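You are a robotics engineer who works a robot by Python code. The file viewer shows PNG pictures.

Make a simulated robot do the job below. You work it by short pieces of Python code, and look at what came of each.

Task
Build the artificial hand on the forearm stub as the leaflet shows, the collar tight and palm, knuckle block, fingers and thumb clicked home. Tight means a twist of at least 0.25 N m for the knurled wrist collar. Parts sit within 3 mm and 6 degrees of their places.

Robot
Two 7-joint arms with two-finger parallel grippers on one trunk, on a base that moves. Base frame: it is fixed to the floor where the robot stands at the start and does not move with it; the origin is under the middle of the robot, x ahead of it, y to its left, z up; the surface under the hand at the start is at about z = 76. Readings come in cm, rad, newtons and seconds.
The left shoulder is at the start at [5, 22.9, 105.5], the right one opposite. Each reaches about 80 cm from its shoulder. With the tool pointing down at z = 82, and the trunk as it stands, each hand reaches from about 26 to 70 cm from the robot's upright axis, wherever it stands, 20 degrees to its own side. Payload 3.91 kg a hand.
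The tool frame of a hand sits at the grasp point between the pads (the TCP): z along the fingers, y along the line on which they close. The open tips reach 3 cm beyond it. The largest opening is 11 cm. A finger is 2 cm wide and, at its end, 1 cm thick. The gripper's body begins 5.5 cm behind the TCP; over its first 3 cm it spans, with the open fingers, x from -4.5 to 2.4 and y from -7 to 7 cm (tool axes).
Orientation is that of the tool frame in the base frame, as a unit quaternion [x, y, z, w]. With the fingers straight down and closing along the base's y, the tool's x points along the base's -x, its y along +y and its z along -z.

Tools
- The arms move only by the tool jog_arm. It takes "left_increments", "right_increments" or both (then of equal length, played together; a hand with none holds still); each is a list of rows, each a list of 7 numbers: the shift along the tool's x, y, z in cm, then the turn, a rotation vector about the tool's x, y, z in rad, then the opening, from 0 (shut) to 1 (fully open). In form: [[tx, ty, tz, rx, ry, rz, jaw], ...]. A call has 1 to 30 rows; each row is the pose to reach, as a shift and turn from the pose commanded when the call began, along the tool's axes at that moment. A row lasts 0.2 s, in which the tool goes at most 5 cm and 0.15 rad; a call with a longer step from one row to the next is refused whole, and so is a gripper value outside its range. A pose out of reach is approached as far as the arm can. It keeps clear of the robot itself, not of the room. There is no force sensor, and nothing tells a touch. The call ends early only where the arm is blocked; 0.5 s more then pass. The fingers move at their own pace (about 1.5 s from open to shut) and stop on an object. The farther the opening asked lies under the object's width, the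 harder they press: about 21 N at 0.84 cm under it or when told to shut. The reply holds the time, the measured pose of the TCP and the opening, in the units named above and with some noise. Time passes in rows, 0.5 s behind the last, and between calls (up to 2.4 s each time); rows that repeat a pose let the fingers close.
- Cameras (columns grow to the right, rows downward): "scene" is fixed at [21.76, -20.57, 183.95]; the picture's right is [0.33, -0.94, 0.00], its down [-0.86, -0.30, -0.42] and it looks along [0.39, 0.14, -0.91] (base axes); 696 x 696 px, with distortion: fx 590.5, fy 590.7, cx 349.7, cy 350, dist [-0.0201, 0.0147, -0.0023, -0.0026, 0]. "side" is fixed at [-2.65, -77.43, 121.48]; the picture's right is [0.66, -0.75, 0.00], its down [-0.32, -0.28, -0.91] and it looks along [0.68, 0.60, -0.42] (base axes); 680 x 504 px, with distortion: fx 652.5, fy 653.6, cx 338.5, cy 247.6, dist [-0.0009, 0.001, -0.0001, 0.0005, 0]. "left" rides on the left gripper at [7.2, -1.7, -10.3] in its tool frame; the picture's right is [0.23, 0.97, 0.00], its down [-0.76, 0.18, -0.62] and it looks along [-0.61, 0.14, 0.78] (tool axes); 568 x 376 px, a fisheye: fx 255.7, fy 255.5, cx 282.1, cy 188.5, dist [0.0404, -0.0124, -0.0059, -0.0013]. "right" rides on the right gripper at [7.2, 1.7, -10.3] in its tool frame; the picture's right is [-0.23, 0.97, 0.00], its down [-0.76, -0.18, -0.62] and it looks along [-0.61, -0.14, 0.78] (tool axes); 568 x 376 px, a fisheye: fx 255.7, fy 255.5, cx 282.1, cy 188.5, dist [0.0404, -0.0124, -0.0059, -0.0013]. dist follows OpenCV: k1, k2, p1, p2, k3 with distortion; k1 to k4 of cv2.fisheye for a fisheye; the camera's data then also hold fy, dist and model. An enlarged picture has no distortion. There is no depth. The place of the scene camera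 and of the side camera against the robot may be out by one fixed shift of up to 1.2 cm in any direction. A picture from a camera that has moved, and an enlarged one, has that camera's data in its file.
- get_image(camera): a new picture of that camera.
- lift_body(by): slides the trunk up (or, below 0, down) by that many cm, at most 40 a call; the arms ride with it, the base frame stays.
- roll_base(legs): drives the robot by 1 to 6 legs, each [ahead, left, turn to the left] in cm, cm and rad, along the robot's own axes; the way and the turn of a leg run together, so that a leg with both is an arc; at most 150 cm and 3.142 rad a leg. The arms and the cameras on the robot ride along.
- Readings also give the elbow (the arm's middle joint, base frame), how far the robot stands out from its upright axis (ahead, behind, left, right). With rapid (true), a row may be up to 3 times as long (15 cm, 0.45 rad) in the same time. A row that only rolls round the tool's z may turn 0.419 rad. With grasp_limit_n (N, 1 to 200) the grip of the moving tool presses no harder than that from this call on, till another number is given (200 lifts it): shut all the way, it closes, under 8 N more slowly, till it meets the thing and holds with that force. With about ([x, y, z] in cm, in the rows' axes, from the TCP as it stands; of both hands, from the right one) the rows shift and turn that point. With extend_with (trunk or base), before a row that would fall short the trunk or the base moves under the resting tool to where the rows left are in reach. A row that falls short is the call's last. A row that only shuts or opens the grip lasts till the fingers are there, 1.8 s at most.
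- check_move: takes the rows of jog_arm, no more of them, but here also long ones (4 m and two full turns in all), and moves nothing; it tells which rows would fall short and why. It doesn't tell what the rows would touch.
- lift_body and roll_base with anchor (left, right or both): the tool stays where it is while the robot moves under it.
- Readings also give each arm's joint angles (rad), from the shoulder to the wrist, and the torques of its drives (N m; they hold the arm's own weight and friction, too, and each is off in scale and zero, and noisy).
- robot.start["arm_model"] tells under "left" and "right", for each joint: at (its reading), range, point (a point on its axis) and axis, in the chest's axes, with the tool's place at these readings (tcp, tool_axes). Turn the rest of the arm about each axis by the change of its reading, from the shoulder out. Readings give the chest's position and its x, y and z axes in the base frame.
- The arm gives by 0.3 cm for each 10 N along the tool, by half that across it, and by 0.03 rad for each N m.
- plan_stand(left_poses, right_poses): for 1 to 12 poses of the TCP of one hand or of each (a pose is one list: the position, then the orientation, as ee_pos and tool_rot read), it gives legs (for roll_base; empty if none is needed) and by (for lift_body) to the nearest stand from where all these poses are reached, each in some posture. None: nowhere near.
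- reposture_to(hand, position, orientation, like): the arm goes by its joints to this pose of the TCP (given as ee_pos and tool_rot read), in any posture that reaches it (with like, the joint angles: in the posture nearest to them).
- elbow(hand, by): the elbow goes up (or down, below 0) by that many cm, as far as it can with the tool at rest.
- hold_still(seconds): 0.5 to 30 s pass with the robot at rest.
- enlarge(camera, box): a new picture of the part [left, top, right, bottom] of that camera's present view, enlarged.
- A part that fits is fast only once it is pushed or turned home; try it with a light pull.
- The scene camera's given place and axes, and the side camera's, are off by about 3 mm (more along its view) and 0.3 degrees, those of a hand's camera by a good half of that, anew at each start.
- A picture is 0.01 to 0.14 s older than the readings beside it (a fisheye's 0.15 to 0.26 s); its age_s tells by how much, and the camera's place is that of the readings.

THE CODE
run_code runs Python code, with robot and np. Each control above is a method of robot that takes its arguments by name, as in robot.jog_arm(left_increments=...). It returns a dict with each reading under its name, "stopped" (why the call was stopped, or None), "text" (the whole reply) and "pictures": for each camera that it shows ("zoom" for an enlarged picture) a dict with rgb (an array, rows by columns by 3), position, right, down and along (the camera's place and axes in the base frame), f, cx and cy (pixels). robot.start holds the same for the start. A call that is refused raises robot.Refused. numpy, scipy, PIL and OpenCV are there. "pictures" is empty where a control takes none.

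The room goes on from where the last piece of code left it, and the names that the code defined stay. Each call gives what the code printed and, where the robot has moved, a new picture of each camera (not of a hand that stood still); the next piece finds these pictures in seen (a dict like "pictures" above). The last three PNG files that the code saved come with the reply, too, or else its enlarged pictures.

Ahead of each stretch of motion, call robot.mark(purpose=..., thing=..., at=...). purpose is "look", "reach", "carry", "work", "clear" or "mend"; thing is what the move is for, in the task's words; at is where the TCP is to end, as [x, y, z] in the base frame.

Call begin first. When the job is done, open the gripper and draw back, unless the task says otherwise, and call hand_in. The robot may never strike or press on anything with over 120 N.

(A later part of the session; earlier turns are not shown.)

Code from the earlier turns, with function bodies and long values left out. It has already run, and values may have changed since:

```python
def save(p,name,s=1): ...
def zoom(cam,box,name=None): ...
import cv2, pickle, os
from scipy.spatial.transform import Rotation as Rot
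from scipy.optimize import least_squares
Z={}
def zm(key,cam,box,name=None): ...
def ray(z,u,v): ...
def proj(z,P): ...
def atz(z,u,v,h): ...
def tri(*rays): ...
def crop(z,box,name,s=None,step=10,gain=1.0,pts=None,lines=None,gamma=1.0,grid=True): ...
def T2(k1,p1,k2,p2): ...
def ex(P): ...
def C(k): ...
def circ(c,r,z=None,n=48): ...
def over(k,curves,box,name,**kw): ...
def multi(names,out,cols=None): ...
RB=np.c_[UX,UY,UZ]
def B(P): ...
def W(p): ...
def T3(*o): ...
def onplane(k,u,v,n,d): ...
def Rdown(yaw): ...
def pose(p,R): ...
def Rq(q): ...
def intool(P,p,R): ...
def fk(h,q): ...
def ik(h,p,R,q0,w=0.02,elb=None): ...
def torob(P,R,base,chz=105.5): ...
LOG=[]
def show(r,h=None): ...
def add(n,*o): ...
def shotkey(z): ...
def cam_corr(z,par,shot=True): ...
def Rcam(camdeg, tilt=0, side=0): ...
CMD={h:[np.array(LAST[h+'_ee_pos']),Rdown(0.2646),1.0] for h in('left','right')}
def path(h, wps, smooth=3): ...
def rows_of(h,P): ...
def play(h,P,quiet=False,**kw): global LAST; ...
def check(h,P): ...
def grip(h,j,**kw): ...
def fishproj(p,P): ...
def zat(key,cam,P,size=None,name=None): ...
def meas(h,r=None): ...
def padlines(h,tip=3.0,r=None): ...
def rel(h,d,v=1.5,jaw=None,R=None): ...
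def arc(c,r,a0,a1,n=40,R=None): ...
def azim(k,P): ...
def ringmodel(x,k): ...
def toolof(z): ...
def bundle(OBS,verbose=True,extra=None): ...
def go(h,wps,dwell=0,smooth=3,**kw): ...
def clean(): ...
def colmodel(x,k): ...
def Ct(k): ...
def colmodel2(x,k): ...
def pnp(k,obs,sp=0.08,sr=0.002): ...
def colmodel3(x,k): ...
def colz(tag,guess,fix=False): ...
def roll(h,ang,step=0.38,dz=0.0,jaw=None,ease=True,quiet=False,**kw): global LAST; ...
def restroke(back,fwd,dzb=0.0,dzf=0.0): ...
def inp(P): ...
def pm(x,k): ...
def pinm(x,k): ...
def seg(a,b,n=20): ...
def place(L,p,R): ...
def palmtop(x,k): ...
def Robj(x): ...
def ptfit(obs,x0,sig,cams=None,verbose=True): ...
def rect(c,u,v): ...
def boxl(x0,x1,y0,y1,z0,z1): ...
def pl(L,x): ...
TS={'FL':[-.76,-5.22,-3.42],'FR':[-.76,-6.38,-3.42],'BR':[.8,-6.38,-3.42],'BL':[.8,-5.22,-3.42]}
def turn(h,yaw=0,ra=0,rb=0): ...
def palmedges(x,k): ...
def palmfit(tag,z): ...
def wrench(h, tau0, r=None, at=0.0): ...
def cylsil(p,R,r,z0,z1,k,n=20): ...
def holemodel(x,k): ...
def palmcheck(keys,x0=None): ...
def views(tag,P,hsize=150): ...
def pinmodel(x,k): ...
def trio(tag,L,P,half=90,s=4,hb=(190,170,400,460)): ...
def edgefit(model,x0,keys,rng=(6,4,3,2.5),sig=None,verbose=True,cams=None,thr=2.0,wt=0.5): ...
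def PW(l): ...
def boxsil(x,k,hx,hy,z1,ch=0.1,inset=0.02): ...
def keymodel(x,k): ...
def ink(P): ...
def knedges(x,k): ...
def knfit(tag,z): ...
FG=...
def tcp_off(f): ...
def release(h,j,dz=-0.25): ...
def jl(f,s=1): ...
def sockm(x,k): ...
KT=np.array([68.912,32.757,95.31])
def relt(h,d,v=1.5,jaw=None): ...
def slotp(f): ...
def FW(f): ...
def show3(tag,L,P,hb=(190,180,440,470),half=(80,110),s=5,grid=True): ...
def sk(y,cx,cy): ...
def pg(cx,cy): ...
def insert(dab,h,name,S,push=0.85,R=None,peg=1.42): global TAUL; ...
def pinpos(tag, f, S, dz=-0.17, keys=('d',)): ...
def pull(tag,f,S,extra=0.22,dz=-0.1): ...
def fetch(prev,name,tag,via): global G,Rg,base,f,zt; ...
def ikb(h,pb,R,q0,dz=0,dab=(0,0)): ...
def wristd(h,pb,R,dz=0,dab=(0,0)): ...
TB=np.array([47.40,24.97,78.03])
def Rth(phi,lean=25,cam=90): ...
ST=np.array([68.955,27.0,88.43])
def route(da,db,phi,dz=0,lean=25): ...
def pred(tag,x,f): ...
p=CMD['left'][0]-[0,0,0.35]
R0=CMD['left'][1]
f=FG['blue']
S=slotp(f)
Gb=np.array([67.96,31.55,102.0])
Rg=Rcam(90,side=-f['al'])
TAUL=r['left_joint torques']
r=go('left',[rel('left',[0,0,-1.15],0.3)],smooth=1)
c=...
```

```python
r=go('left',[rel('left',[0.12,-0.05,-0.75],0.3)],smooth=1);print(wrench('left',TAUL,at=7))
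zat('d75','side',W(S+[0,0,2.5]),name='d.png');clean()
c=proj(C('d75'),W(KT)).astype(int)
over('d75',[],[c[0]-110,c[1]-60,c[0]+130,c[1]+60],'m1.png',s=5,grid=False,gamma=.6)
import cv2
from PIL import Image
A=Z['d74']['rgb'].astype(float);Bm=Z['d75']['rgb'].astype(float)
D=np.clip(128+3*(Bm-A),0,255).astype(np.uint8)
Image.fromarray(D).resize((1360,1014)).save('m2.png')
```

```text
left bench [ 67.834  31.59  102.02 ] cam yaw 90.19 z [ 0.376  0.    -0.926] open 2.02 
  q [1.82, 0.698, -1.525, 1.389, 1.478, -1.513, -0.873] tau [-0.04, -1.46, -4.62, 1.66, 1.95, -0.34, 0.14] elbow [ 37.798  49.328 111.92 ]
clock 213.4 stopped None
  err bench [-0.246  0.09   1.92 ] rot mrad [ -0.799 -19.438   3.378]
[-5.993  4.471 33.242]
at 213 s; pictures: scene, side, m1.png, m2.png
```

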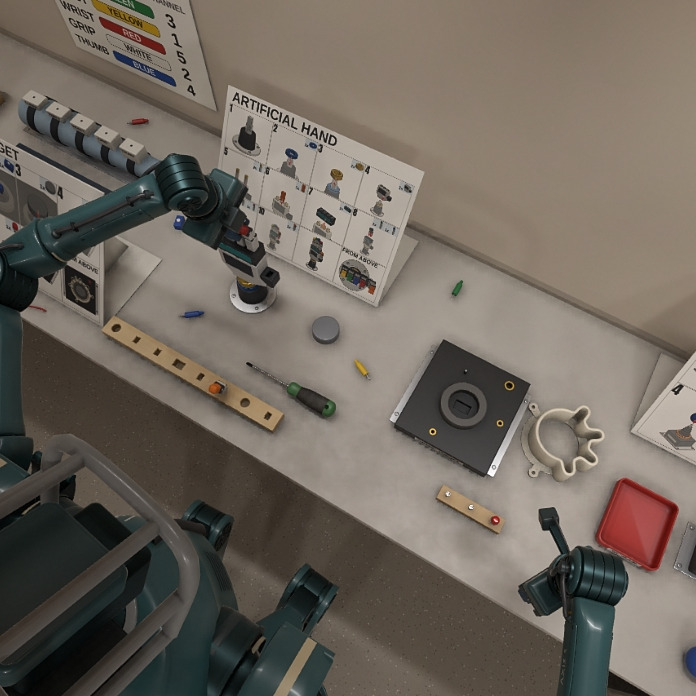

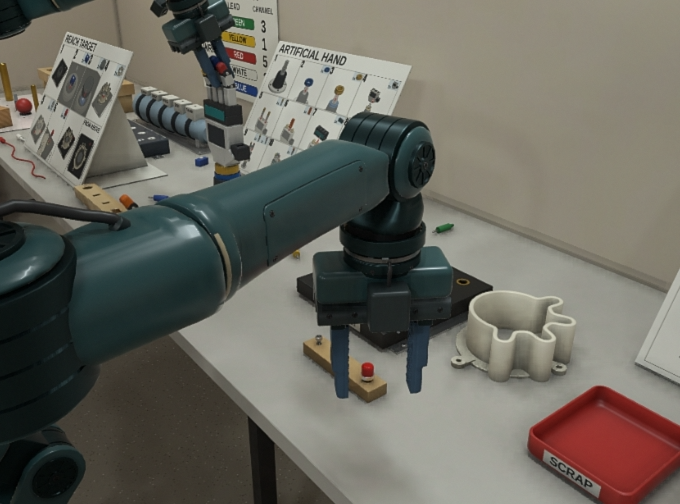

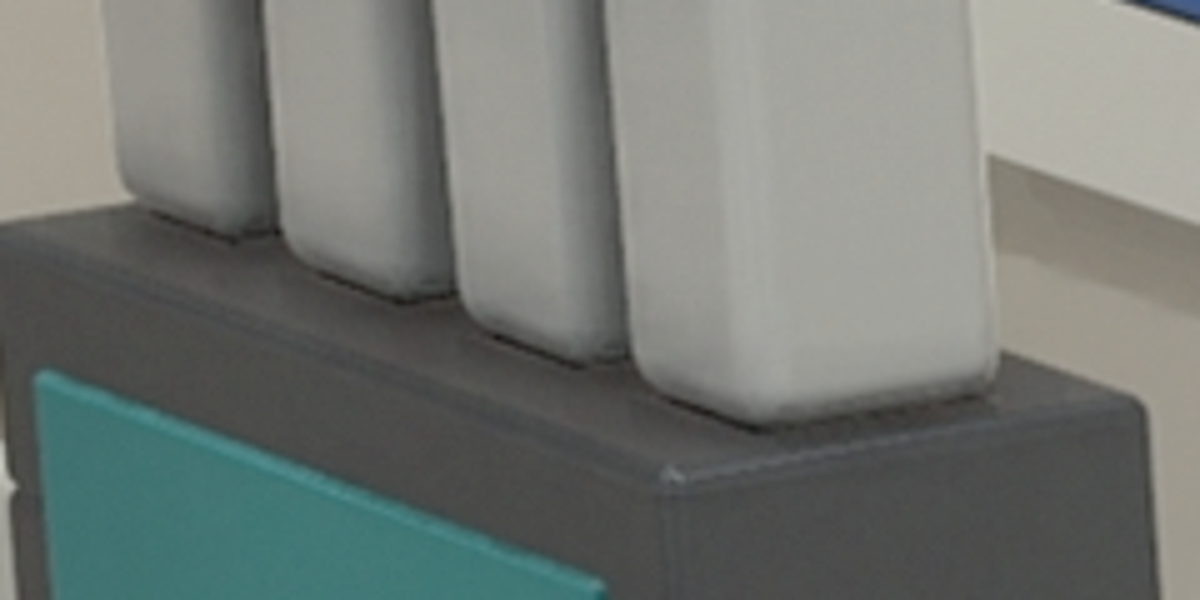

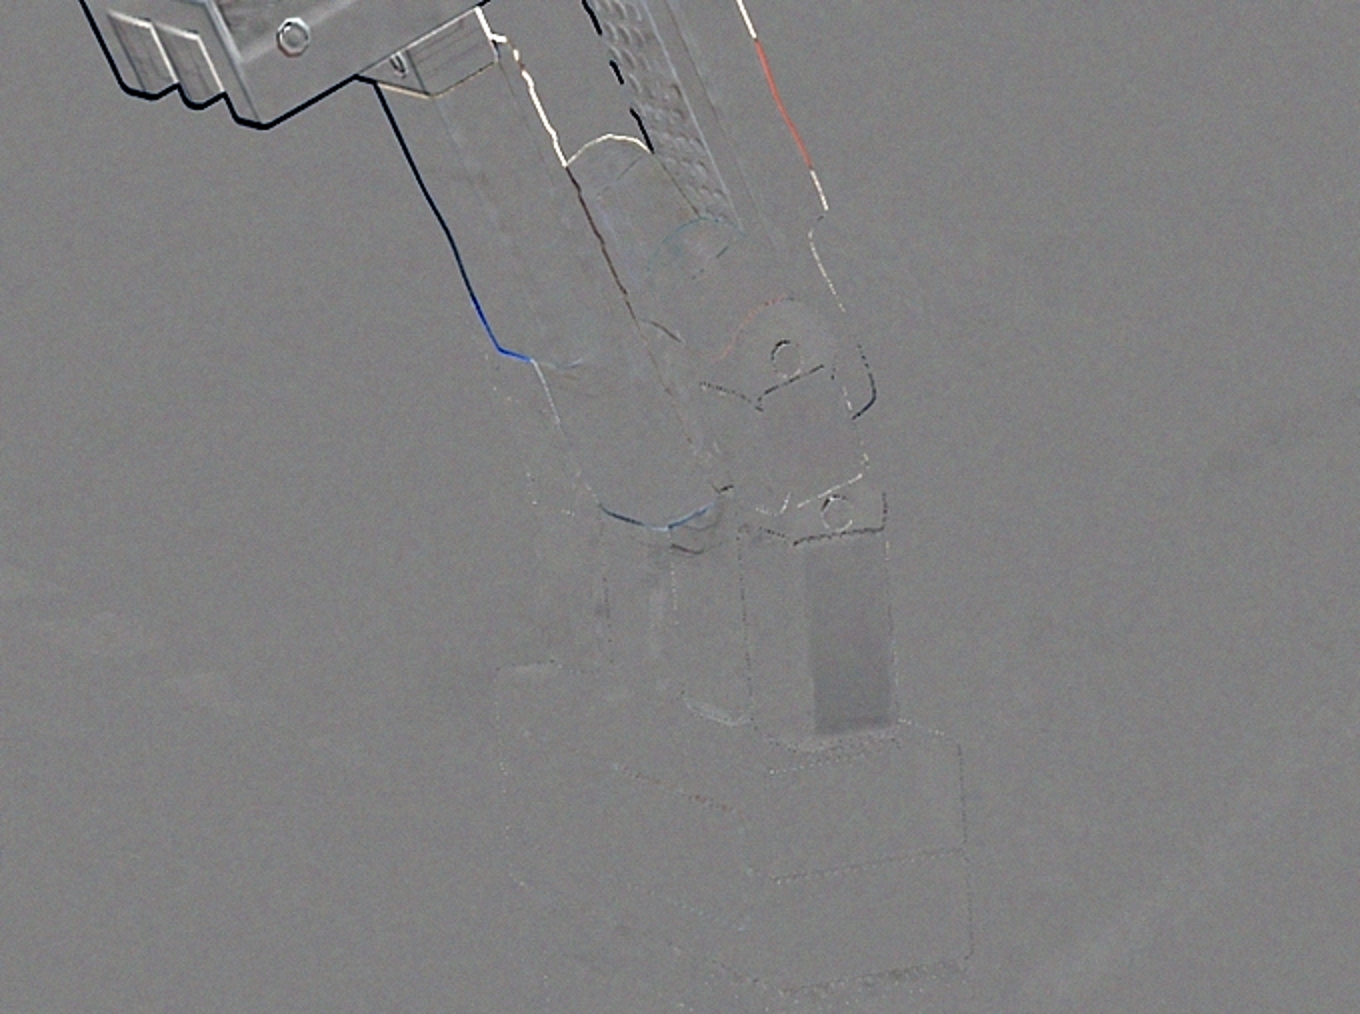

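```python
clean()
zat('l75','left',W(TB+[0,0,3]),95,'l.png');clean()
TLO=np.array([0,0,1.5]);TUP=np.array([-0.95,-0.8,4.55])
def inview(k,P):
    try:
        uv=proj(C(k),W(P));H,Wd=Z[k]['rgb'].shape[:2]
        return (30<uv[0]<Wd-30) and (30<uv[1]<H-30) and (W(P)-C(k)['position'])@C(k)['along']>0
    except Exception as e: return False
print([(k,np.round(B(C(k)['position']),0).tolist(),int(Z[k]['f']/np.linalg.norm(C(k)['position']-W(TB)))) for k in Z if inview(k,TB+[0,0,3])])
```

```text
[('r0a', [34.0, -5.0, 123.0], 6), ('l0a', [26.0, 23.0, 117.0], 13), ('s_r2', [25.0, -16.0, 185.0], 30), ('d_r1', [12.0, -76.0, 122.0], 33), ('d_r2', [12.0, -76.0, 122.0], 33), ('l_r1', [26.0, 23.0, 117.0], 30), ('r_r1', [34.0, -5.0, 123.0], 17), ('s_all', [25.0, -16.0, 185.0], 5), ('d_all', [12.0, -76.0, 122.0], 5), ('s_body', [25.0, -16.0, 185.0], 8), ('d_l2', [12.0, -76.0, 122.0], 19), ('r_gl', [34.0, -5.0, 123.0], 5), ('r_body', [34.0, -5.0, 123.0], 7), ('l30a', [43.0, 26.0, 117.0], 26), ('s31', [25.0, -16.0, 185.0], 30), ('l31t', [46.0, 27.0, 93.0], 67), ('s46', [25.0, -16.0, 185.0], 30), ('s48', [25.0, -16.0, 185.0], 30), ('s59', [25.0, -16.0, 185.0], 30), ('d59', [12.0, -76.0, 122.0], 33), ('l67', [41.0, 37.0, 93.0], 44), ('l68', [41.0, 37.0, 93.0], 44), ('l75', [62.0, 39.0, 111.0], 7)]
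at 213 s; pictures: 605_zoom.png
```

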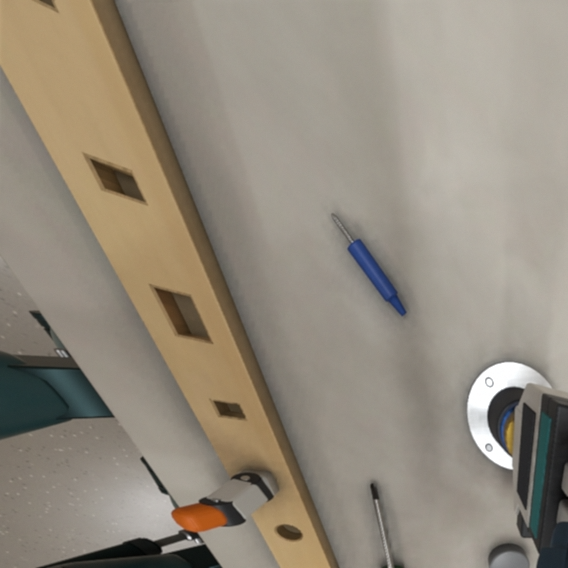

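```python
from PIL import ImageDraw
def montage(keys,L,P,half,name,S_=500,grid=True):
    ims=[]
    for k in keys:
        c=proj(C(k),W(P)).astype(int);sc=Z[k]['f']/np.linalg.norm(C(k)['position']-W(P));h=int(half*sc)
        s=max(1,int(round(S_/(2*h))))
        over(k,L,[c[0]-h,c[1]-h,c[0]+h,c[1]+h],'tmp.png',s=s,grid=grid,step=20 if s>2 else 40,gamma=.65)
        im=Image.open('tmp.png').convert('RGB').copy();ImageDraw.Draw(im).text((5,im.size[1]-14),k,fill=(255,255,255));ims.append(im)
    os.remove('tmp.png')
    w=max(i.size[0] for i in ims);hh=max(i.size[1] for i in ims);n=2
    M=Image.new('RGB',(w*n,hh*((len(ims)+n-1)//n)))
    for i,im in enumerate(ims): M.paste(im,((i%n)*w,(i//n)*hh))
    M.save(name)
L=[W(np.array([TB,TB+TLO,TB+TUP]))]
montage(['d_r1','d_r2','l_r1','s59'],L,TB+[-1,-.5,3.5],5,'m1.png',600)
montage(['l31t','l30a','l67','r_r1'],L,TB+[-1,-.5,3.5],5,'m2.png',600)
```

```text
at 213 s; pictures: m1.png, m2.png
```

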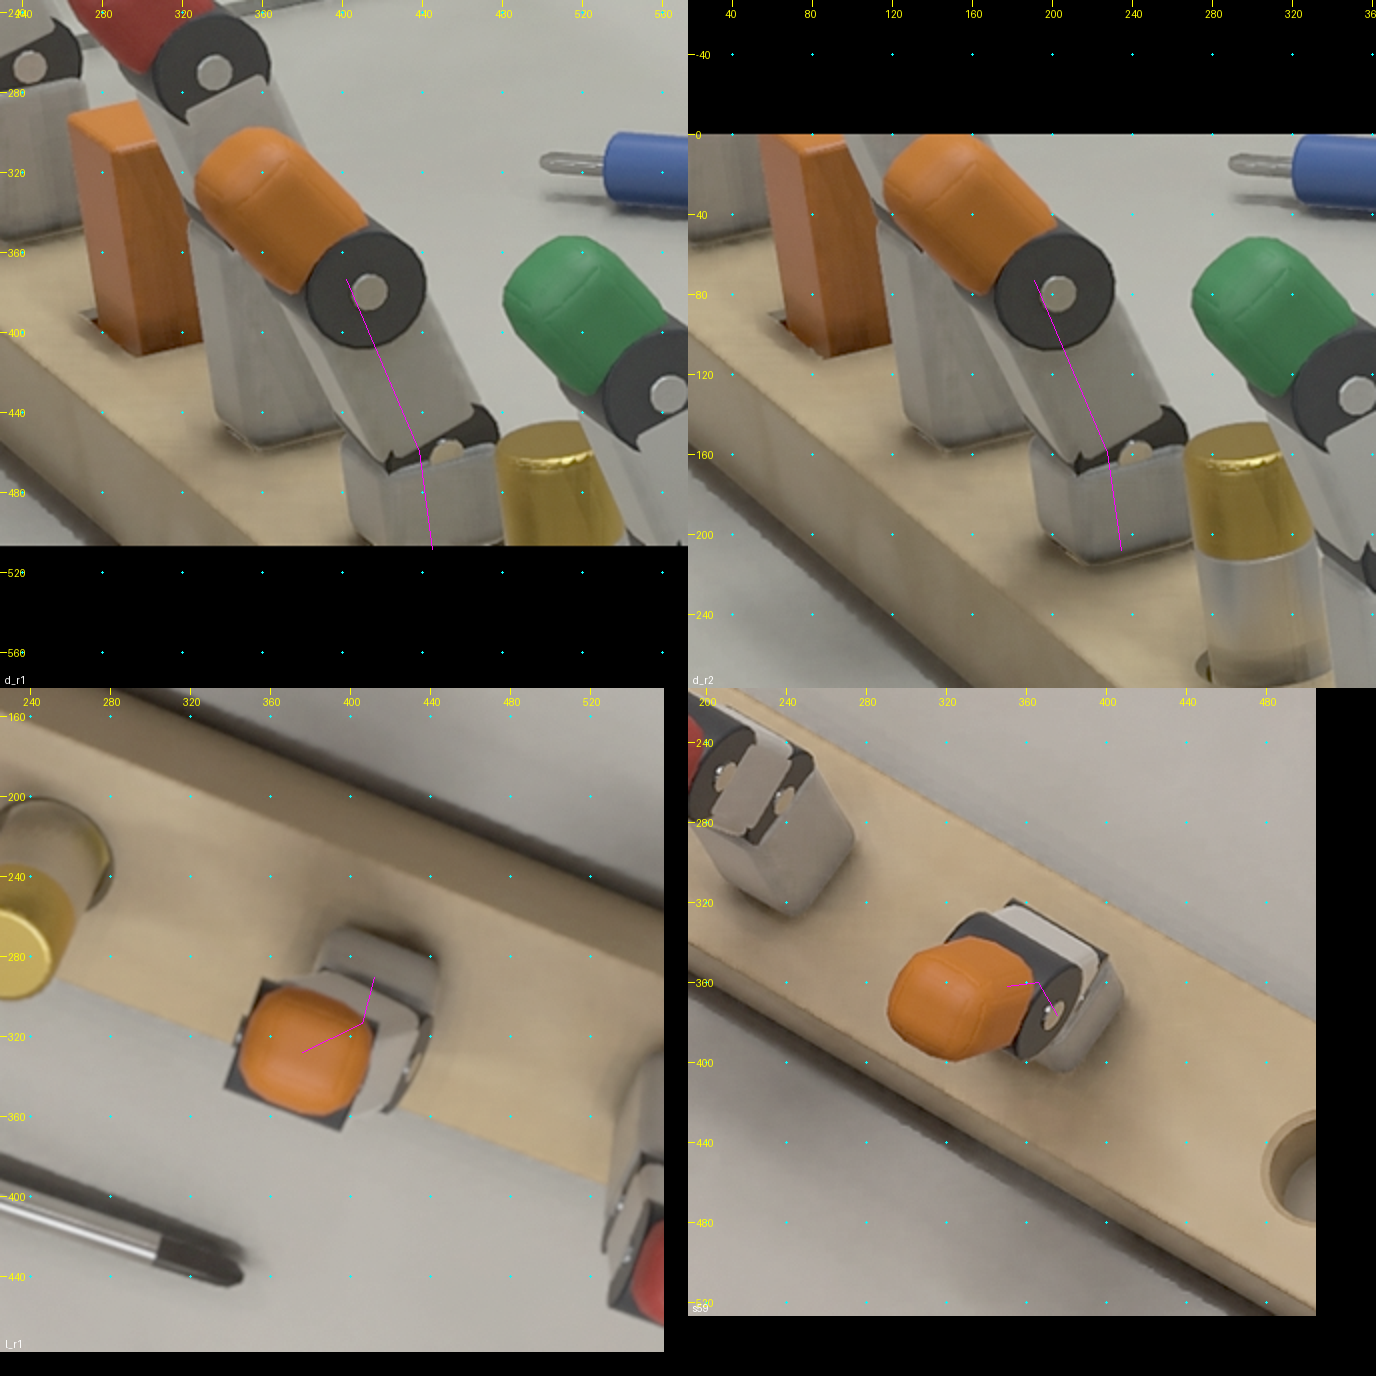

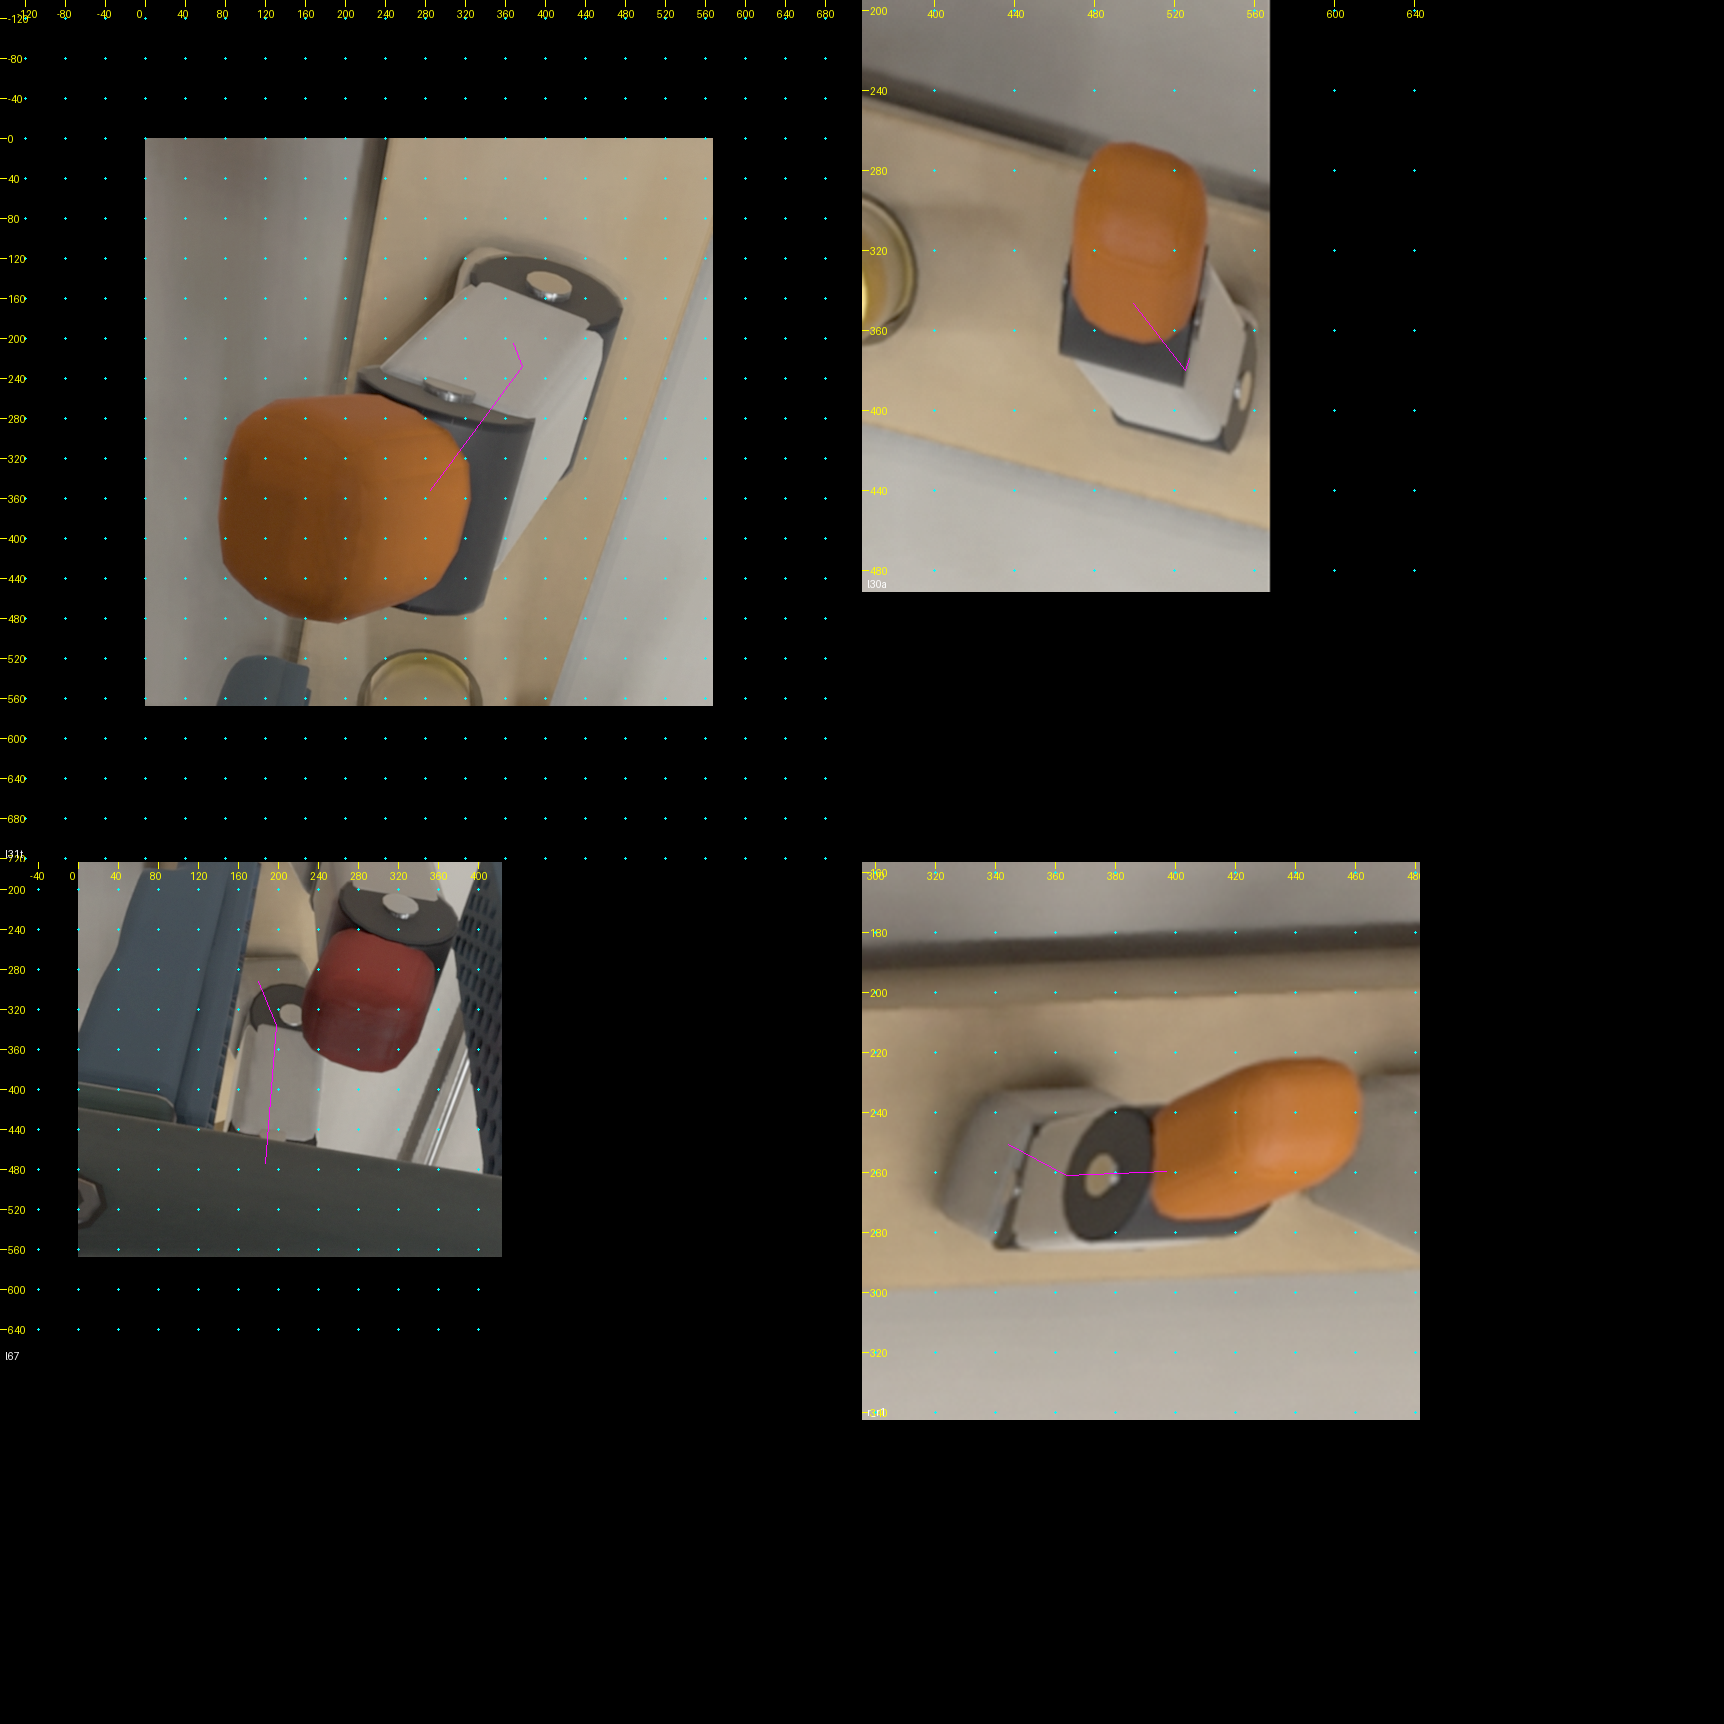

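```python
def thm(p):
    a0,b0,zl,psi,L1,t1,hp=p
    Rp=Rot.from_euler('x',psi,degrees=True).as_matrix()
    lo=np.array([a0,b0,78.03+zl]);up=lo+Rp@[-L1*np.sin(np.radians(t1)),0,L1*np.cos(np.radians(t1))];ax=Rp@[0,1,0]
    return dict(lo=lo,up=up,ax=ax,Rp=Rp,uo=up-hp*ax,ui=up+hp*ax,lo_o=lo-hp*ax,li=lo+hp*ax)
ob=[('d_r2','uo',203,79.5),('d_r1','uo',413.5,379.5),('s59','uo',374,377),('r_r1','uo',374,261),('l31t','ui',303,249),('l31t','li',404,148),('l30a','li',555,389.5),('l67','li',214,325),('d_r2','lo_o',242,161),('d_r1','lo_o',452.5,461)]
def res(p):
    m=thm(p);return np.concatenate([(proj(C(k),W(m[n]))-[u,v])*np.linalg.norm(C(k)['position']-W(m[n]))/Z[k]['f']*(1 if k[0] in'sd' else .5) for k,n,u,v in ob])
s=least_squares(res,[47.4,24.97,1.5,15,3.3,17,1.0]);print(s.x,np.round(s.fun,2));TP=s.x;TM=thm(TP)
def circ(c,Rp,r,y): 
    t=np.linspace(0,2*np.pi,40);return c+(Rp@np.c_[r*np.cos(t),0*t+y,r*np.sin(t)].T).T
def boxl(c,R,hx,hy,z0,z1):
    q=[(-1,-1),(1,-1),(1,1),(-1,1),(-1,-1)]
    L=[np.array([c+R@[sx*hx,sy*hy,z] for sx,sy in q]) for z in(z0,z1)]
    return L+[np.array([c+R@[sx*hx,sy*hy,z] for z in(z0,z1)]) for sx,sy in q[:4]]
def TW(t2=38,L2=3.2,h2=0.8):
    m=TM;Rp=m['Rp'];b0=np.array([TP[0],TP[1],78.03]);L=[]
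    for c in(m['lo'],m['up']):
        for y in(-.95,.95): L.append(circ(c,Rp,.92,y))
    L+=boxl(b0,np.eye(3),.95,.95,0.1,1.45)
    L+=boxl(m['lo'],Rp@Rot.from_euler('y',-TP[5],degrees=True).as_matrix(),.88,.92,0,TP[4])
    L+=boxl(m['up'],Rp@Rot.from_euler('y',-t2,degrees=True).as_matrix(),h2,.87,0,L2)
    return L
L=[W(l) for l in TW()]
montage(['d_r1','d_r2','l30a','s59'],L,TB+[-1,-.5,3.5],4.6,'m1.png',600,grid=False)
```

```text
[47.378 24.848  2.04  12.508  3.102 18.357  1.046] [-0.01 -0.01 -0.    0.    0.02  0.    0.01 -0.01  0.03 -0.01  0.01  0.01 -0.01  0.02  0.02  0.02 -0.02  0.   -0.01  0.02]
at 213 s; pictures: m1.png
```

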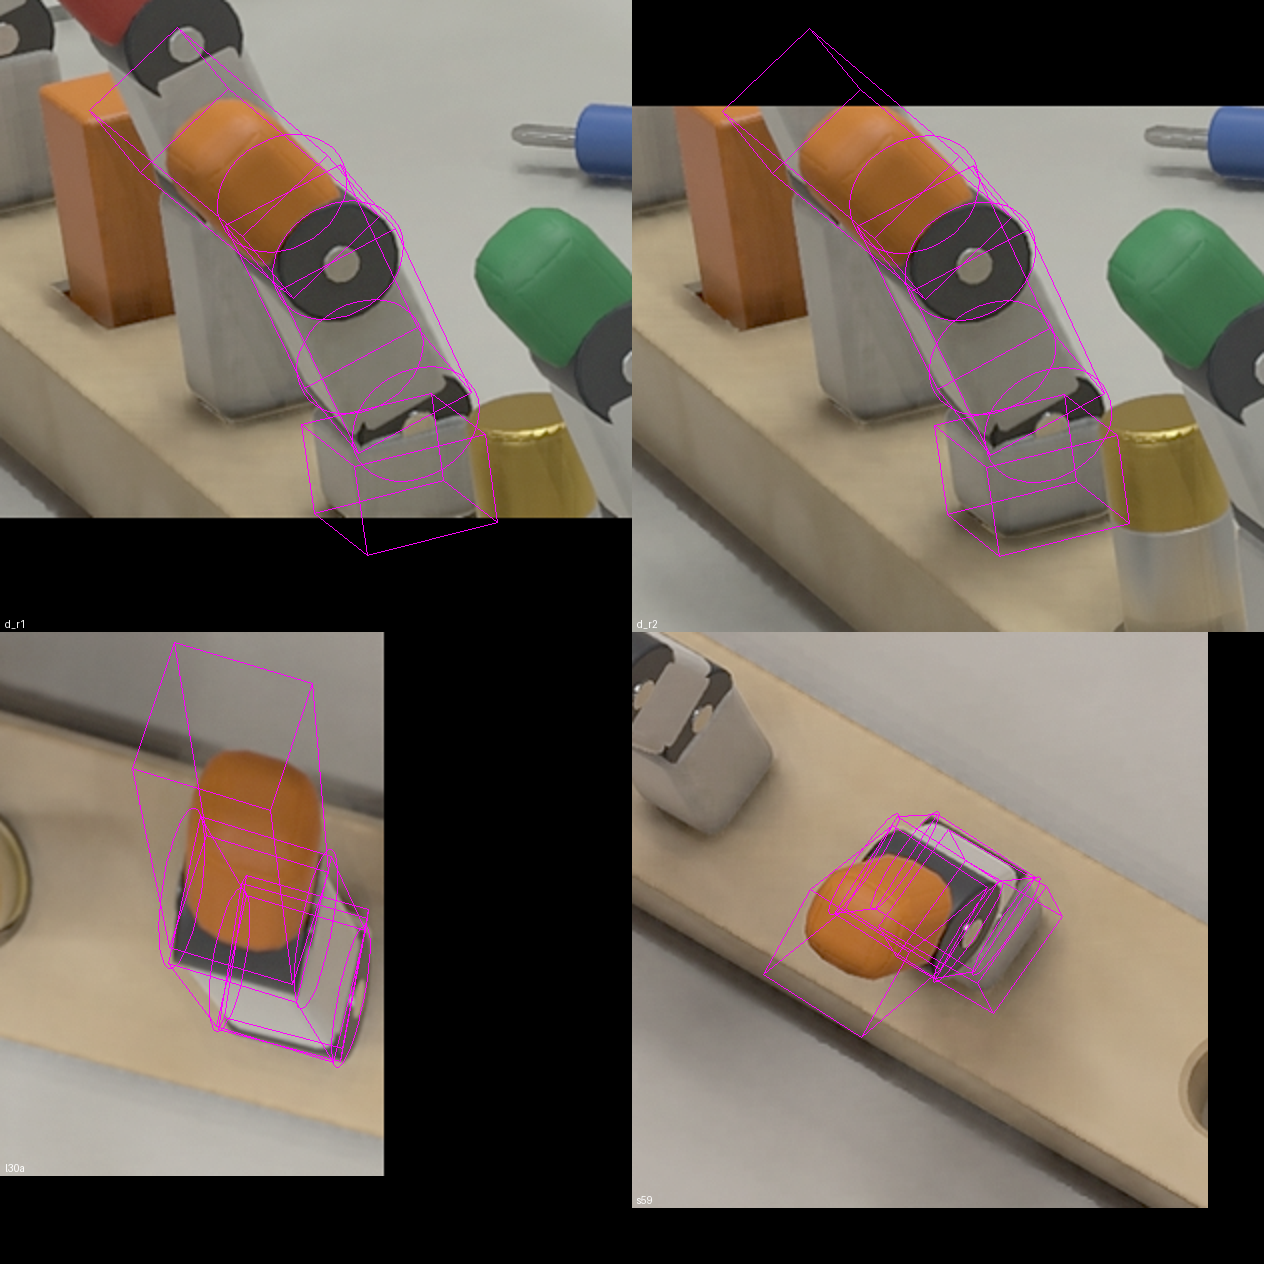

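```python
from scipy import ndimage as ndi
def omask(k):
    a=Z[k]['rgb'].astype(float);r,g,b=a[...,0],a[...,1],a[...,2]
    m=(r>1.45*g)&(g>1.35*b)&(r>60)&(r<2.9*g)
    lab,n=ndi.label(ndi.binary_opening(m,iterations=2));c=proj(C(k),W(TM['up']+[-0.8,-.1,1.5])).astype(int)
    return lab==lab[c[1],c[0]]
keys=['l30a','s59','r_r1','l_r1','l31t','d_r1']
SUP={}
for k in keys:
    m=omask(k);v,u=np.nonzero(m);pts=np.c_[u,v]
    d=proj(C(k),W(TM['up']+[-1.6,-.2,2.4]))-proj(C(k),W(TM['up']));sc=Z[k]['f']/np.linalg.norm(C(k)['position']-W(TM['up']));an=np.arctan2(d[1],d[0])
    span=85 if np.linalg.norm(d)/sc>0.8 else 130
    ang=an+np.radians(np.linspace(-span,span,15));D=np.c_[np.cos(ang),np.sin(ang)]
    SUP[k]=(D,(pts@D.T).max(0)+0.5,sc);print(k,m.sum(),round(np.linalg.norm(d)/sc,2))
def dist(p):
    t2,ps2,yw,L2,hx,hy,rr=p
    R=Rot.from_euler('x',ps2,degrees=True).as_matrix()@Rot.from_euler('y',-t2,degrees=True).as_matrix()@Rot.from_euler('z',yw,degrees=True).as_matrix()
    return np.array([TM['up']+R@[sx*(hx-rr),sy*(hy-rr),z] for sx in(-1,1) for sy in(-1,1) for z in(0.9,L2-rr)]),R
def res(p):
    V,R=dist(p);o=[]
    for k,(D,h,sc) in SUP.items():
        uv=proj(C(k),W(V));s_=Z[k]['f']/((W(V)-C(k)['position'])@C(k)['along'])
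        o.append((((uv@D.T)+p[6]*s_[:,None]).max(0)-h)/sc)
    return np.r_[np.concatenate(o),0.003*p[2]]
s=least_squares(res,[35,5,0,2.7,.8,.85,.5],loss='soft_l1',f_scale=.03);print(s.x,np.round(s.fun[:-1].reshape(len(keys),-1),2));DP=s.x
```

```text
l30a 5750 2.25
s59 3495 1.43
r_r1 2996 3.11
l_r1 3330 0.2
l31t 43084 2.27
d_r1 4306 2.75
[38.165  1.753  2.228  2.103 -0.114 -0.171  0.296] [[-0.11 -0.06 -0.01 -0.   -0.01 -0.02 -0.04 -0.06 -0.12 -0.05  0.02  0.05  0.06  0.05  0.02]
 [ 0.    0.05  0.04  0.02 -0.03  0.02  0.04  0.04  0.03  0.01 -0.02 -0.02  0.03  0.03  0.01]
 [ 0.01 -0.03 -0.01 -0.   -0.01 -0.03 -0.06 -0.1  -0.13 -0.14 -0.05  0.    0.    0.01 -0.05]
 [-0.03  0.   -0.   -0.03 -0.13 -0.05 -0.01  0.01 -0.   -0.06  0.03  0.05  0.04 -0.01 -0.07]
 [ 0.02  0.05  0.07  0.11  0.21  0.15  0.09  0.04 -0.   -0.06 -0.    0.    0.01  0.01 -0.01]
 [-0.04  0.02  0.04  0.05  0.03  0.02 -0.02 -0.01  0.03  0.06  0.07  0.06  0.01 -0.04 -0.07]]
at 213 s; pictures: none, as the robot has not moved
```

```python
def rbox(c,R,h,r,z0,z1,n=9):
    g=np.linspace(-1,1,n);P=[]
    rng=np.random.default_rng(0);d=rng.normal(size=(6000,3));d/=np.linalg.norm(d,axis=1)[:,None]
    q=rng.uniform(-1.6,1.6,(6000,3)).clip(-1,1)
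    cen=np.array([0,0,(z0+z1)/2]);hh=np.array([h[0]-r,h[1]-r,(z1-z0)/2-r])
    return c+(cen+q*hh+d*r)@R.T
def cyl(c,Rp,r,hl):
    t,y=np.meshgrid(np.linspace(0,2*np.pi,120),np.linspace(-hl,hl,20));return c+np.c_[r*np.cos(t.ravel()),y.ravel(),r*np.sin(t.ravel())]@Rp.T
TB=np.array([47.39,24.93,78.03])
_,Rd=dist(DP)
CL={'base':rbox(TB,np.eye(3),(.88,.88),.25,.2,1.9),'lo':cyl(TM['lo'],TM['Rp'],.92,.95),'up':cyl(TM['up'],TM['Rp'],.92,.95),
 'prox':rbox(TM['lo'],TM['Rp']@Rot.from_euler('y',-TP[5],degrees=True).as_matrix(),(.8,.9),.2,0,3.1),'dist':rbox(TM['up'],Rd,(.72,.77),.3,0,2.2)}
def Rthumb(al,dl): return RB@TM['Rp']@RB.T@Rcam(90,side=-al)@Rot.from_euler('y',dl,degrees=True).as_matrix()
print(RB.T@Rthumb(23,20))
def gripeval(al,dl,t):
    R=RB.T@Rthumb(al,dl);o={}
    for k,P in CL.items():
        q=(P-t)@R;m=(abs(q[:,0])<.95)&(q[:,2]<2.85)&(q[:,2]>-5)
        if m.any():
            q=q[m];lo=q[q[:,1]<q[:,1].min()+.04];hi=q[q[:,1]>q[:,1].max()-.04]
            o[k]=(round(q[:,1].min(),2),np.round([lo[:,0].min(),lo[:,0].max(),lo[:,2].mean()],1).tolist(),round(q[:,1].max(),2),np.round([hi[:,0].min(),hi[:,0].max(),hi[:,2].mean()],1).tolist())
    return o
# hand obstacles at the socket
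OB=[]
for nm,ff in FG.items():
    s0=slotp(ff);u=np.array([-ff['up'][0],0,ff['up'][1]])
    OB.append(rbox(s0,np.eye(3),(.88,.9),.2,0,ff['lo'])[::10]);OB.append(cyl(s0+u,np.eye(3),.88,.9)[::5])
    OB.append(rbox(s0+u,Rot.from_euler('y',-35,degrees=True).as_matrix(),(.75,.8),.3,0,2.7)[::10])
OB.append(rbox(KT,np.eye(3),(1.75,4.45),.1,-10,0)[::2]);OB=np.vstack(OB)
def boxd(q,lo,hi): return np.linalg.norm(np.maximum(np.maximum(np.array(lo)-q,q-np.array(hi)),0),axis=1).min()
def clear(t,R,op=2.1):
    q=(OB-t)@R;cam=np.array([7.2,-1.7,-10.3])-1.2*np.array([-.61,.14,.78])
    return np.round([min(boxd(q,(-1,op/2,-5.5),(1,op/2+1.6,3)),boxd(q,(-1,-op/2-1.6,-5.5),(1,-op/2,3))),boxd(q,(-2.4,-7,-12),(2.4,7,-5.5)),np.linalg.norm(q-cam,axis=1).min()-2.3],2)
for dl in(10,15,20,25):
    al=23;R=RB.T@Rthumb(al,dl)
    n=TM['Rp']@[-np.cos(np.radians(al)),0,-np.sin(np.radians(al))]
    fl=TM['lo']+0.92*n;ft=TM['up']+Rd@[-.41,0,1.85]+.3*n
    ql,qt=fl@R,ft@R;x0=(ql[0]*0.42+qt[0]*0.58);y0=(ql[1]+((TM['up']-.92*n)@R)[1])/2
    # pad tip reaches 0.55 beyond the lower contact
    t=R@np.array([x0,y0,ql[2]+0.55-3.0+0.25])
    print(dl,'tcp off',np.round(t-TB,2),'clear pads/body/cam',clear(t-TB+ST,R),clear(t-TB+ST+[0,0,2.5],R),clear(t-TB+ST,R,4.0))
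    for k,v in gripeval(al,dl,t).items(): print('   ',k,v)
```

```text
[[-0.134  0.921  0.367]
 [ 0.849 -0.085  0.521]
 [ 0.511  0.381 -0.77 ]]
10 tcp off [-0.78 -0.34  4.17] clear pads/body/cam [0.   1.93 2.52] [0.   1.82 3.44] [0.   1.93 2.52]
    base (np.float64(-1.29), [-0.7, -0.3, 2.8], np.float64(0.58), [-0.9, -0.9, 2.7])
    lo (np.float64(-1.05), [-0.9, 0.4, 2.2], np.float64(0.79), [-0.9, 0.4, 2.3])
    up (np.float64(-0.79), [-0.9, 0.9, -0.8], np.float64(1.05), [-0.9, 0.9, -0.8])
    prox (np.float64(-0.9), [-0.9, 0.3, 1.9], np.float64(0.91), [-0.9, 0.7, -0.5])
    dist (np.float64(-1.13), [0.6, 0.9, -2.4], np.float64(0.79), [-0.4, -0.1, -1.4])
15 tcp off [-0.81 -0.33  4.24] clear pads/body/cam [0.   2.44 2.95] [0.   2.34 4.03] [0.   2.44 2.95]
    base (np.float64(-1.29), [-0.9, -0.7, 2.7], np.float64(0.54), [-0.9, -0.9, 2.8])
    lo (np.float64(-1.05), [-0.9, 0.2, 2.3], np.float64(0.79), [-0.9, 0.2, 2.3])
    up (np.float64(-0.79), [-0.9, 0.9, -0.8], np.float64(1.05), [-0.9, 0.9, -0.8])
    prox (np.float64(-0.9), [-0.9, 0.1, 2.0], np.float64(0.91), [-0.9, 0.7, -0.5])
    dist (np.float64(-1.1), [0.8, 0.9, -2.3], np.float64(0.79), [-0.3, -0.1, -1.3])
20 tcp off [-0.85 -0.34  4.32] clear pads/body/cam [0.   2.98 3.31] [0.   2.87 4.49] [0.   2.98 3.31]
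    base (np.float64(-1.25), [-0.9, -0.6, 2.8], np.float64(0.46), [-0.9, -0.9, 2.8])
    lo (np.float64(-1.05), [-0.9, -0.1, 2.4], np.float64(0.79), [-0.9, -0.1, 2.4])
    up (np.float64(-0.79), [-0.9, 0.9, -0.7], np.float64(1.05), [-0.9, 0.9, -0.7])
    prox (np.float64(-0.9), [-0.9, -0.1, 2.0], np.float64(0.91), [-0.8, 0.7, -0.4])
    dist (np.float64(-1.09), [0.6, 0.9, -2.1], np.float64(0.79), [-0.3, 0.0, -1.3])
25 tcp off [-0.89 -0.38  4.41] clear pads/body/cam [0.   3.52 3.8 ] [0.   3.42 4.96] [0.   3.52 3.8 ]
    base (np.float64(-1.22), [-0.9, -0.9, 2.8], np.float64(-0.06), [-0.9, -0.9, 2.8])
    lo (np.float64(-1.05), [-0.9, -0.3, 2.5], np.float64(0.79), [-0.9, -0.3, 2.5])
    up (np.float64(-0.79), [-0.9, 0.9, -0.6], np.float64(1.05), [-0.9, 0.9, -0.6])
    prox (np.float64(-0.9), [-0.9, -0.3, 2.2], np.float64(0.91), [-0.8, 0.7, -0.3])
    dist (np.float64(-1.05), [0.5, 0.8, -2.2], np.float64(0.79), [-0.2, 0.1, -1.2])
at 213 s; pictures: none, as the robot has not moved
```

```python
CL['base']=rbox(TB,np.eye(3),(.86,.9),.25,.25,1.8)
for dl,x0 in((0,-.15),(0,-.3),(3,-.25),(5,-.3)):
    al=22;R=RB.T@Rthumb(al,dl);t=TM['lo']+TM['Rp']@[-1.025,x0,2.72]
    print(dl,x0,'tcp off',np.round(t-TB,2),'clear pads/body/cam',clear(t-TB+ST,R),clear(t-TB+ST+[0,0,2.5],R),clear(t-TB+ST,R,3.5))
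    for k,v in gripeval(al,dl,t).items(): print('   ',k,[float(x) if np.isscalar(x) else x for x in v])
print([B(PW(TS[k])) for k in TS],ST)
```

```text
0 -0.15 tcp off [-1.04 -0.82  4.66] clear pads/body/cam [0.4  1.49 1.94] [0.45 1.28 2.91] [0.4  1.49 1.94]
    base [-0.89, [-0.3, -0.3, 2.8], -0.54, [-0.5, -0.4, 2.8]]
    lo [-0.98, [-0.8, 0.9, 2.7], 0.85, [-0.8, 0.9, 2.7]]
    up [-0.79, [-0.8, 0.9, -0.2], 1.05, [-0.8, 0.9, -0.2]]
    prox [-0.85, [-0.7, 0.9, 2.6], 0.91, [-0.6, 0.9, 0.1]]
    dist [-1.15, [0.5, 0.8, -1.9], 0.79, [-0.3, -0.0, -0.7]]
0 -0.3 tcp off [-1.04 -0.96  4.63] clear pads/body/cam [0.54 1.62 1.95] [0.59 1.42 2.9 ] [0.54 1.62 1.95]
    base [-0.89, [-0.1, -0.1, 2.8], -0.54, [-0.3, -0.3, 2.8]]
    lo [-0.98, [-0.7, 0.9, 2.7], 0.85, [-0.7, 0.9, 2.7]]
    up [-0.79, [-0.7, 0.9, -0.2], 1.05, [-0.7, 0.9, -0.2]]
    prox [-0.85, [-0.5, 0.9, 2.6], 0.91, [-0.5, 0.8, 0.1]]
    dist [-1.15, [0.7, 0.9, -1.9], 0.79, [-0.1, 0.1, -0.7]]
3 -0.25 tcp off [-1.04 -0.92  4.64] clear pads/body/cam [0.38 1.89 2.2 ] [0.43 1.69 3.18] [0.38 1.89 2.2 ]
    base [-0.89, [-0.3, -0.3, 2.8], -0.54, [-0.5, -0.5, 2.8]]
    lo [-0.99, [-0.8, 0.9, 2.8], 0.85, [-0.8, 0.9, 2.8]]
    up [-0.79, [-0.7, 0.9, -0.2], 1.05, [-0.7, 0.9, -0.2]]
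    prox [-0.85, [-0.7, 0.9, 2.6], 0.91, [-0.5, 0.9, 0.1]]
    dist [-1.15, [0.7, 0.9, -1.8], 0.79, [-0.1, 0.1, -0.7]]
5 -0.3 tcp off [-1.04 -0.96  4.63] clear pads/body/cam [0.33 2.13 2.35] [0.39 1.94 3.38] [0.33 2.13 2.35]
    base [-0.94, [-0.6, -0.6, 2.8], -0.5, [-0.6, -0.5, 2.8]]
    lo [-0.99, [-0.9, 0.9, 2.8], 0.85, [-0.9, 0.9, 2.8]]
    up [-0.79, [-0.7, 0.9, -0.2], 1.05, [-0.7, 0.9, -0.2]]
    prox [-0.85, [-0.7, 0.9, 2.6], 0.91, [-0.5, 0.9, 0.1]]
    dist [-1.13, [0.8, 0.9, -1.8], 0.79, [-0.1, 0.2, -0.7]]
[array([68.175, 27.58 , 88.43 ]), array([68.175, 26.42 , 88.43 ]), array([69.735, 26.42 , 88.43 ]), array([69.735, 27.58 , 88.43 ])] [68.955 27.    88.43 ]
at 213 s; pictures: none, as the robot has not moved
```

```python
Rg=Rthumb(23.5,2);zt=RB.T@Rg[:,2];G=TM['lo']+TM['Rp']@[-1.07,-0.25,2.76];TOFF=G-TB
print(TOFF,clear(G-TB+ST,RB.T@Rg))
robot.mark(purpose='clear',thing='blue finger',at=[float(v) for v in W([68,31.55,102])-7*CMD['left'][1][:,2]])
R0=CMD['left'][1];p1=W([68.02,31.53,100.9]);p2=W([67.98,31.55,101.75])
r=play('left',[(p1,R0,0.0),(p2,R0,0.0),(p2,R0,0.33),(p2,R0,0.33),(p2,R0,0.33)])
if r['left_opening']>3.2:
    robot.mark(purpose='reach',thing='thumb',at=[float(v) for v in W(G)])
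    P=path('left',[relt('left',[0,0,-7.5],2.2),(W([57,28.5,106.5]),None,0.34,4.2),(W(G-9*zt+[1.0,0.3,0]),Rg,0.35,3.8),(W(G-5.0*zt),None,0.35,2.2),(W(G),None,0.33,1.5)])
    t=robot.check_move(left_increments=rows_of('left',P))['text'];print(t)
    if 'every row' in t:
        r=play('left',P+[P[-1]]*2)
        zat('l76','left',W(G),150,'l.png');zat('d76k','side',W(KT+[0,0,3]),name='d.png')
        print([proj(C('l76'),W(TM[n])) for n in('li','ui')])
```

```text
[-1.082 -0.924  4.681] [0.41 1.79 2.4 ]
left bench [ 68.079  31.536 101.87 ] cam yaw 90.05 z [ 0.359 -0.    -0.933] open 3.59 
  q [1.822, 0.689, -1.522, 1.372, 1.489, -1.531, -0.885] tau [15.57, -0.3, 8.68, -0.53, -0.31, 0.29, 0.03] elbow [ 37.938  49.08  112.06 ]
clock 214.7 stopped None
  err bench [ 0.099 -0.014  0.12 ] rot mrad [-0.676 -0.75   0.812]
every row is in reach
left bench [46.283 24.161 82.83 ] cam yaw 90.83 z [ 0.401  0.229 -0.887] open 3.71 
  q [1.62, 0.689, -1.857, 2.314, 1.028, -1.634, 0.059] tau [11.65, 0.58, 6.97, 1.03, -0.51, -0.13, -0.03] elbow [ 38.901  49.154 106.32 ]
clock 219.1 stopped None
  err bench [-0.025  0.156  0.119] rot mrad [-3.605 -2.789 -0.624]
[array([297.362, 116.555]), array([323.034, 216.754])]
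at 219 s; pictures: scene, left, side, l.png, d.png
```

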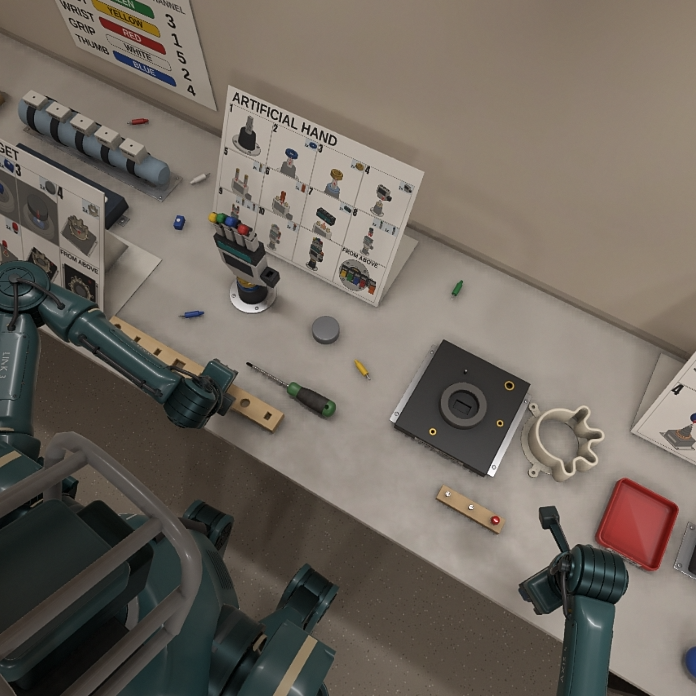

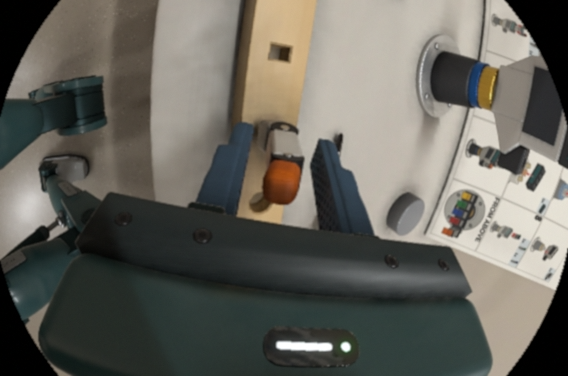

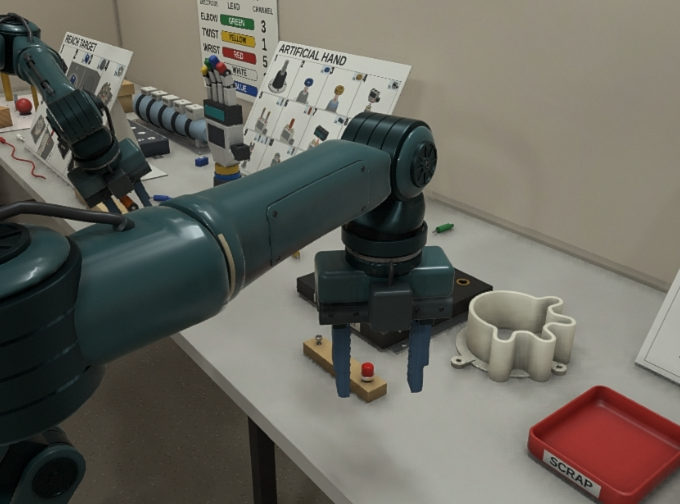

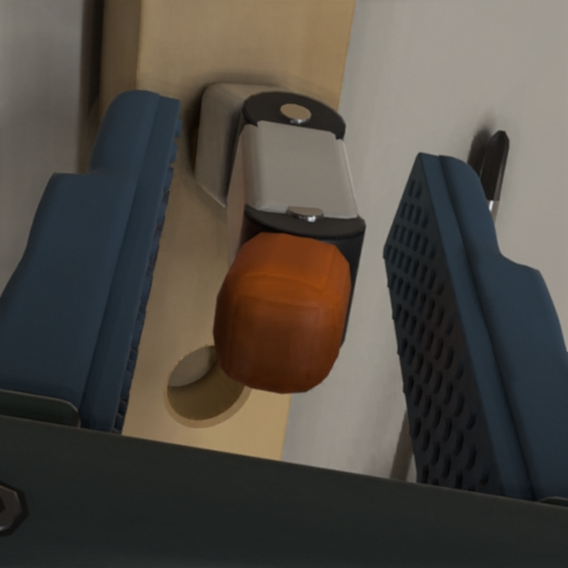

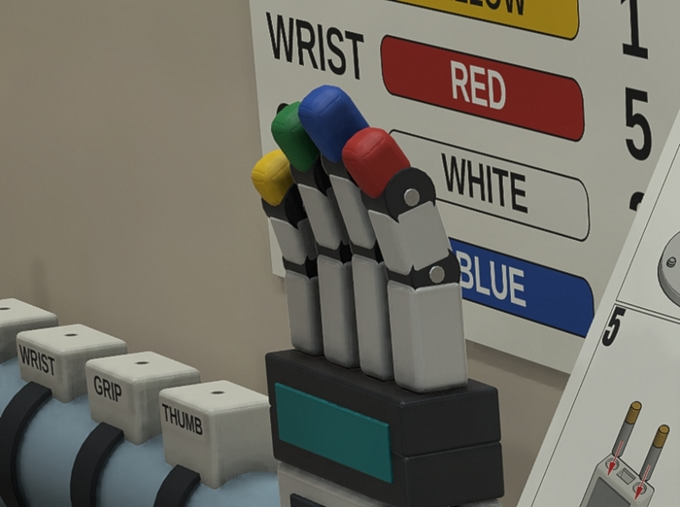

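```python
clean()
def TW2():
    m=TM;Rp=m['Rp'];L=[]
    for c in(m['lo'],m['up']):
        for y in(-.95,.95): L.append(circ(c,Rp,.92,y))
        for y in(-1.046,1.046): L.append(circ(c,Rp,.27,y))
    L+=boxl(TB,np.eye(3),.86,.9,0.25,1.8)
    L+=boxl(m['up'],Rd,.72,.77,0.9,2.2)
    return L
L=[W(l) for l in TW2()]
over('l76',L,[160,60,420,420],'m1.png',s=3,grid=True,step=20,gamma=.65)
over('l31t',L,[50,80,500,520],'m2.png',s=2,grid=True,step=40,gamma=.65)
montage(['l67','l75','l_r1','r_r1'],L,TB+[-1,-.5,3.5],4.0,'m3.png',600,grid=False)
```

```text
at 219 s; pictures: m1.png, m2.png, m3.png
```

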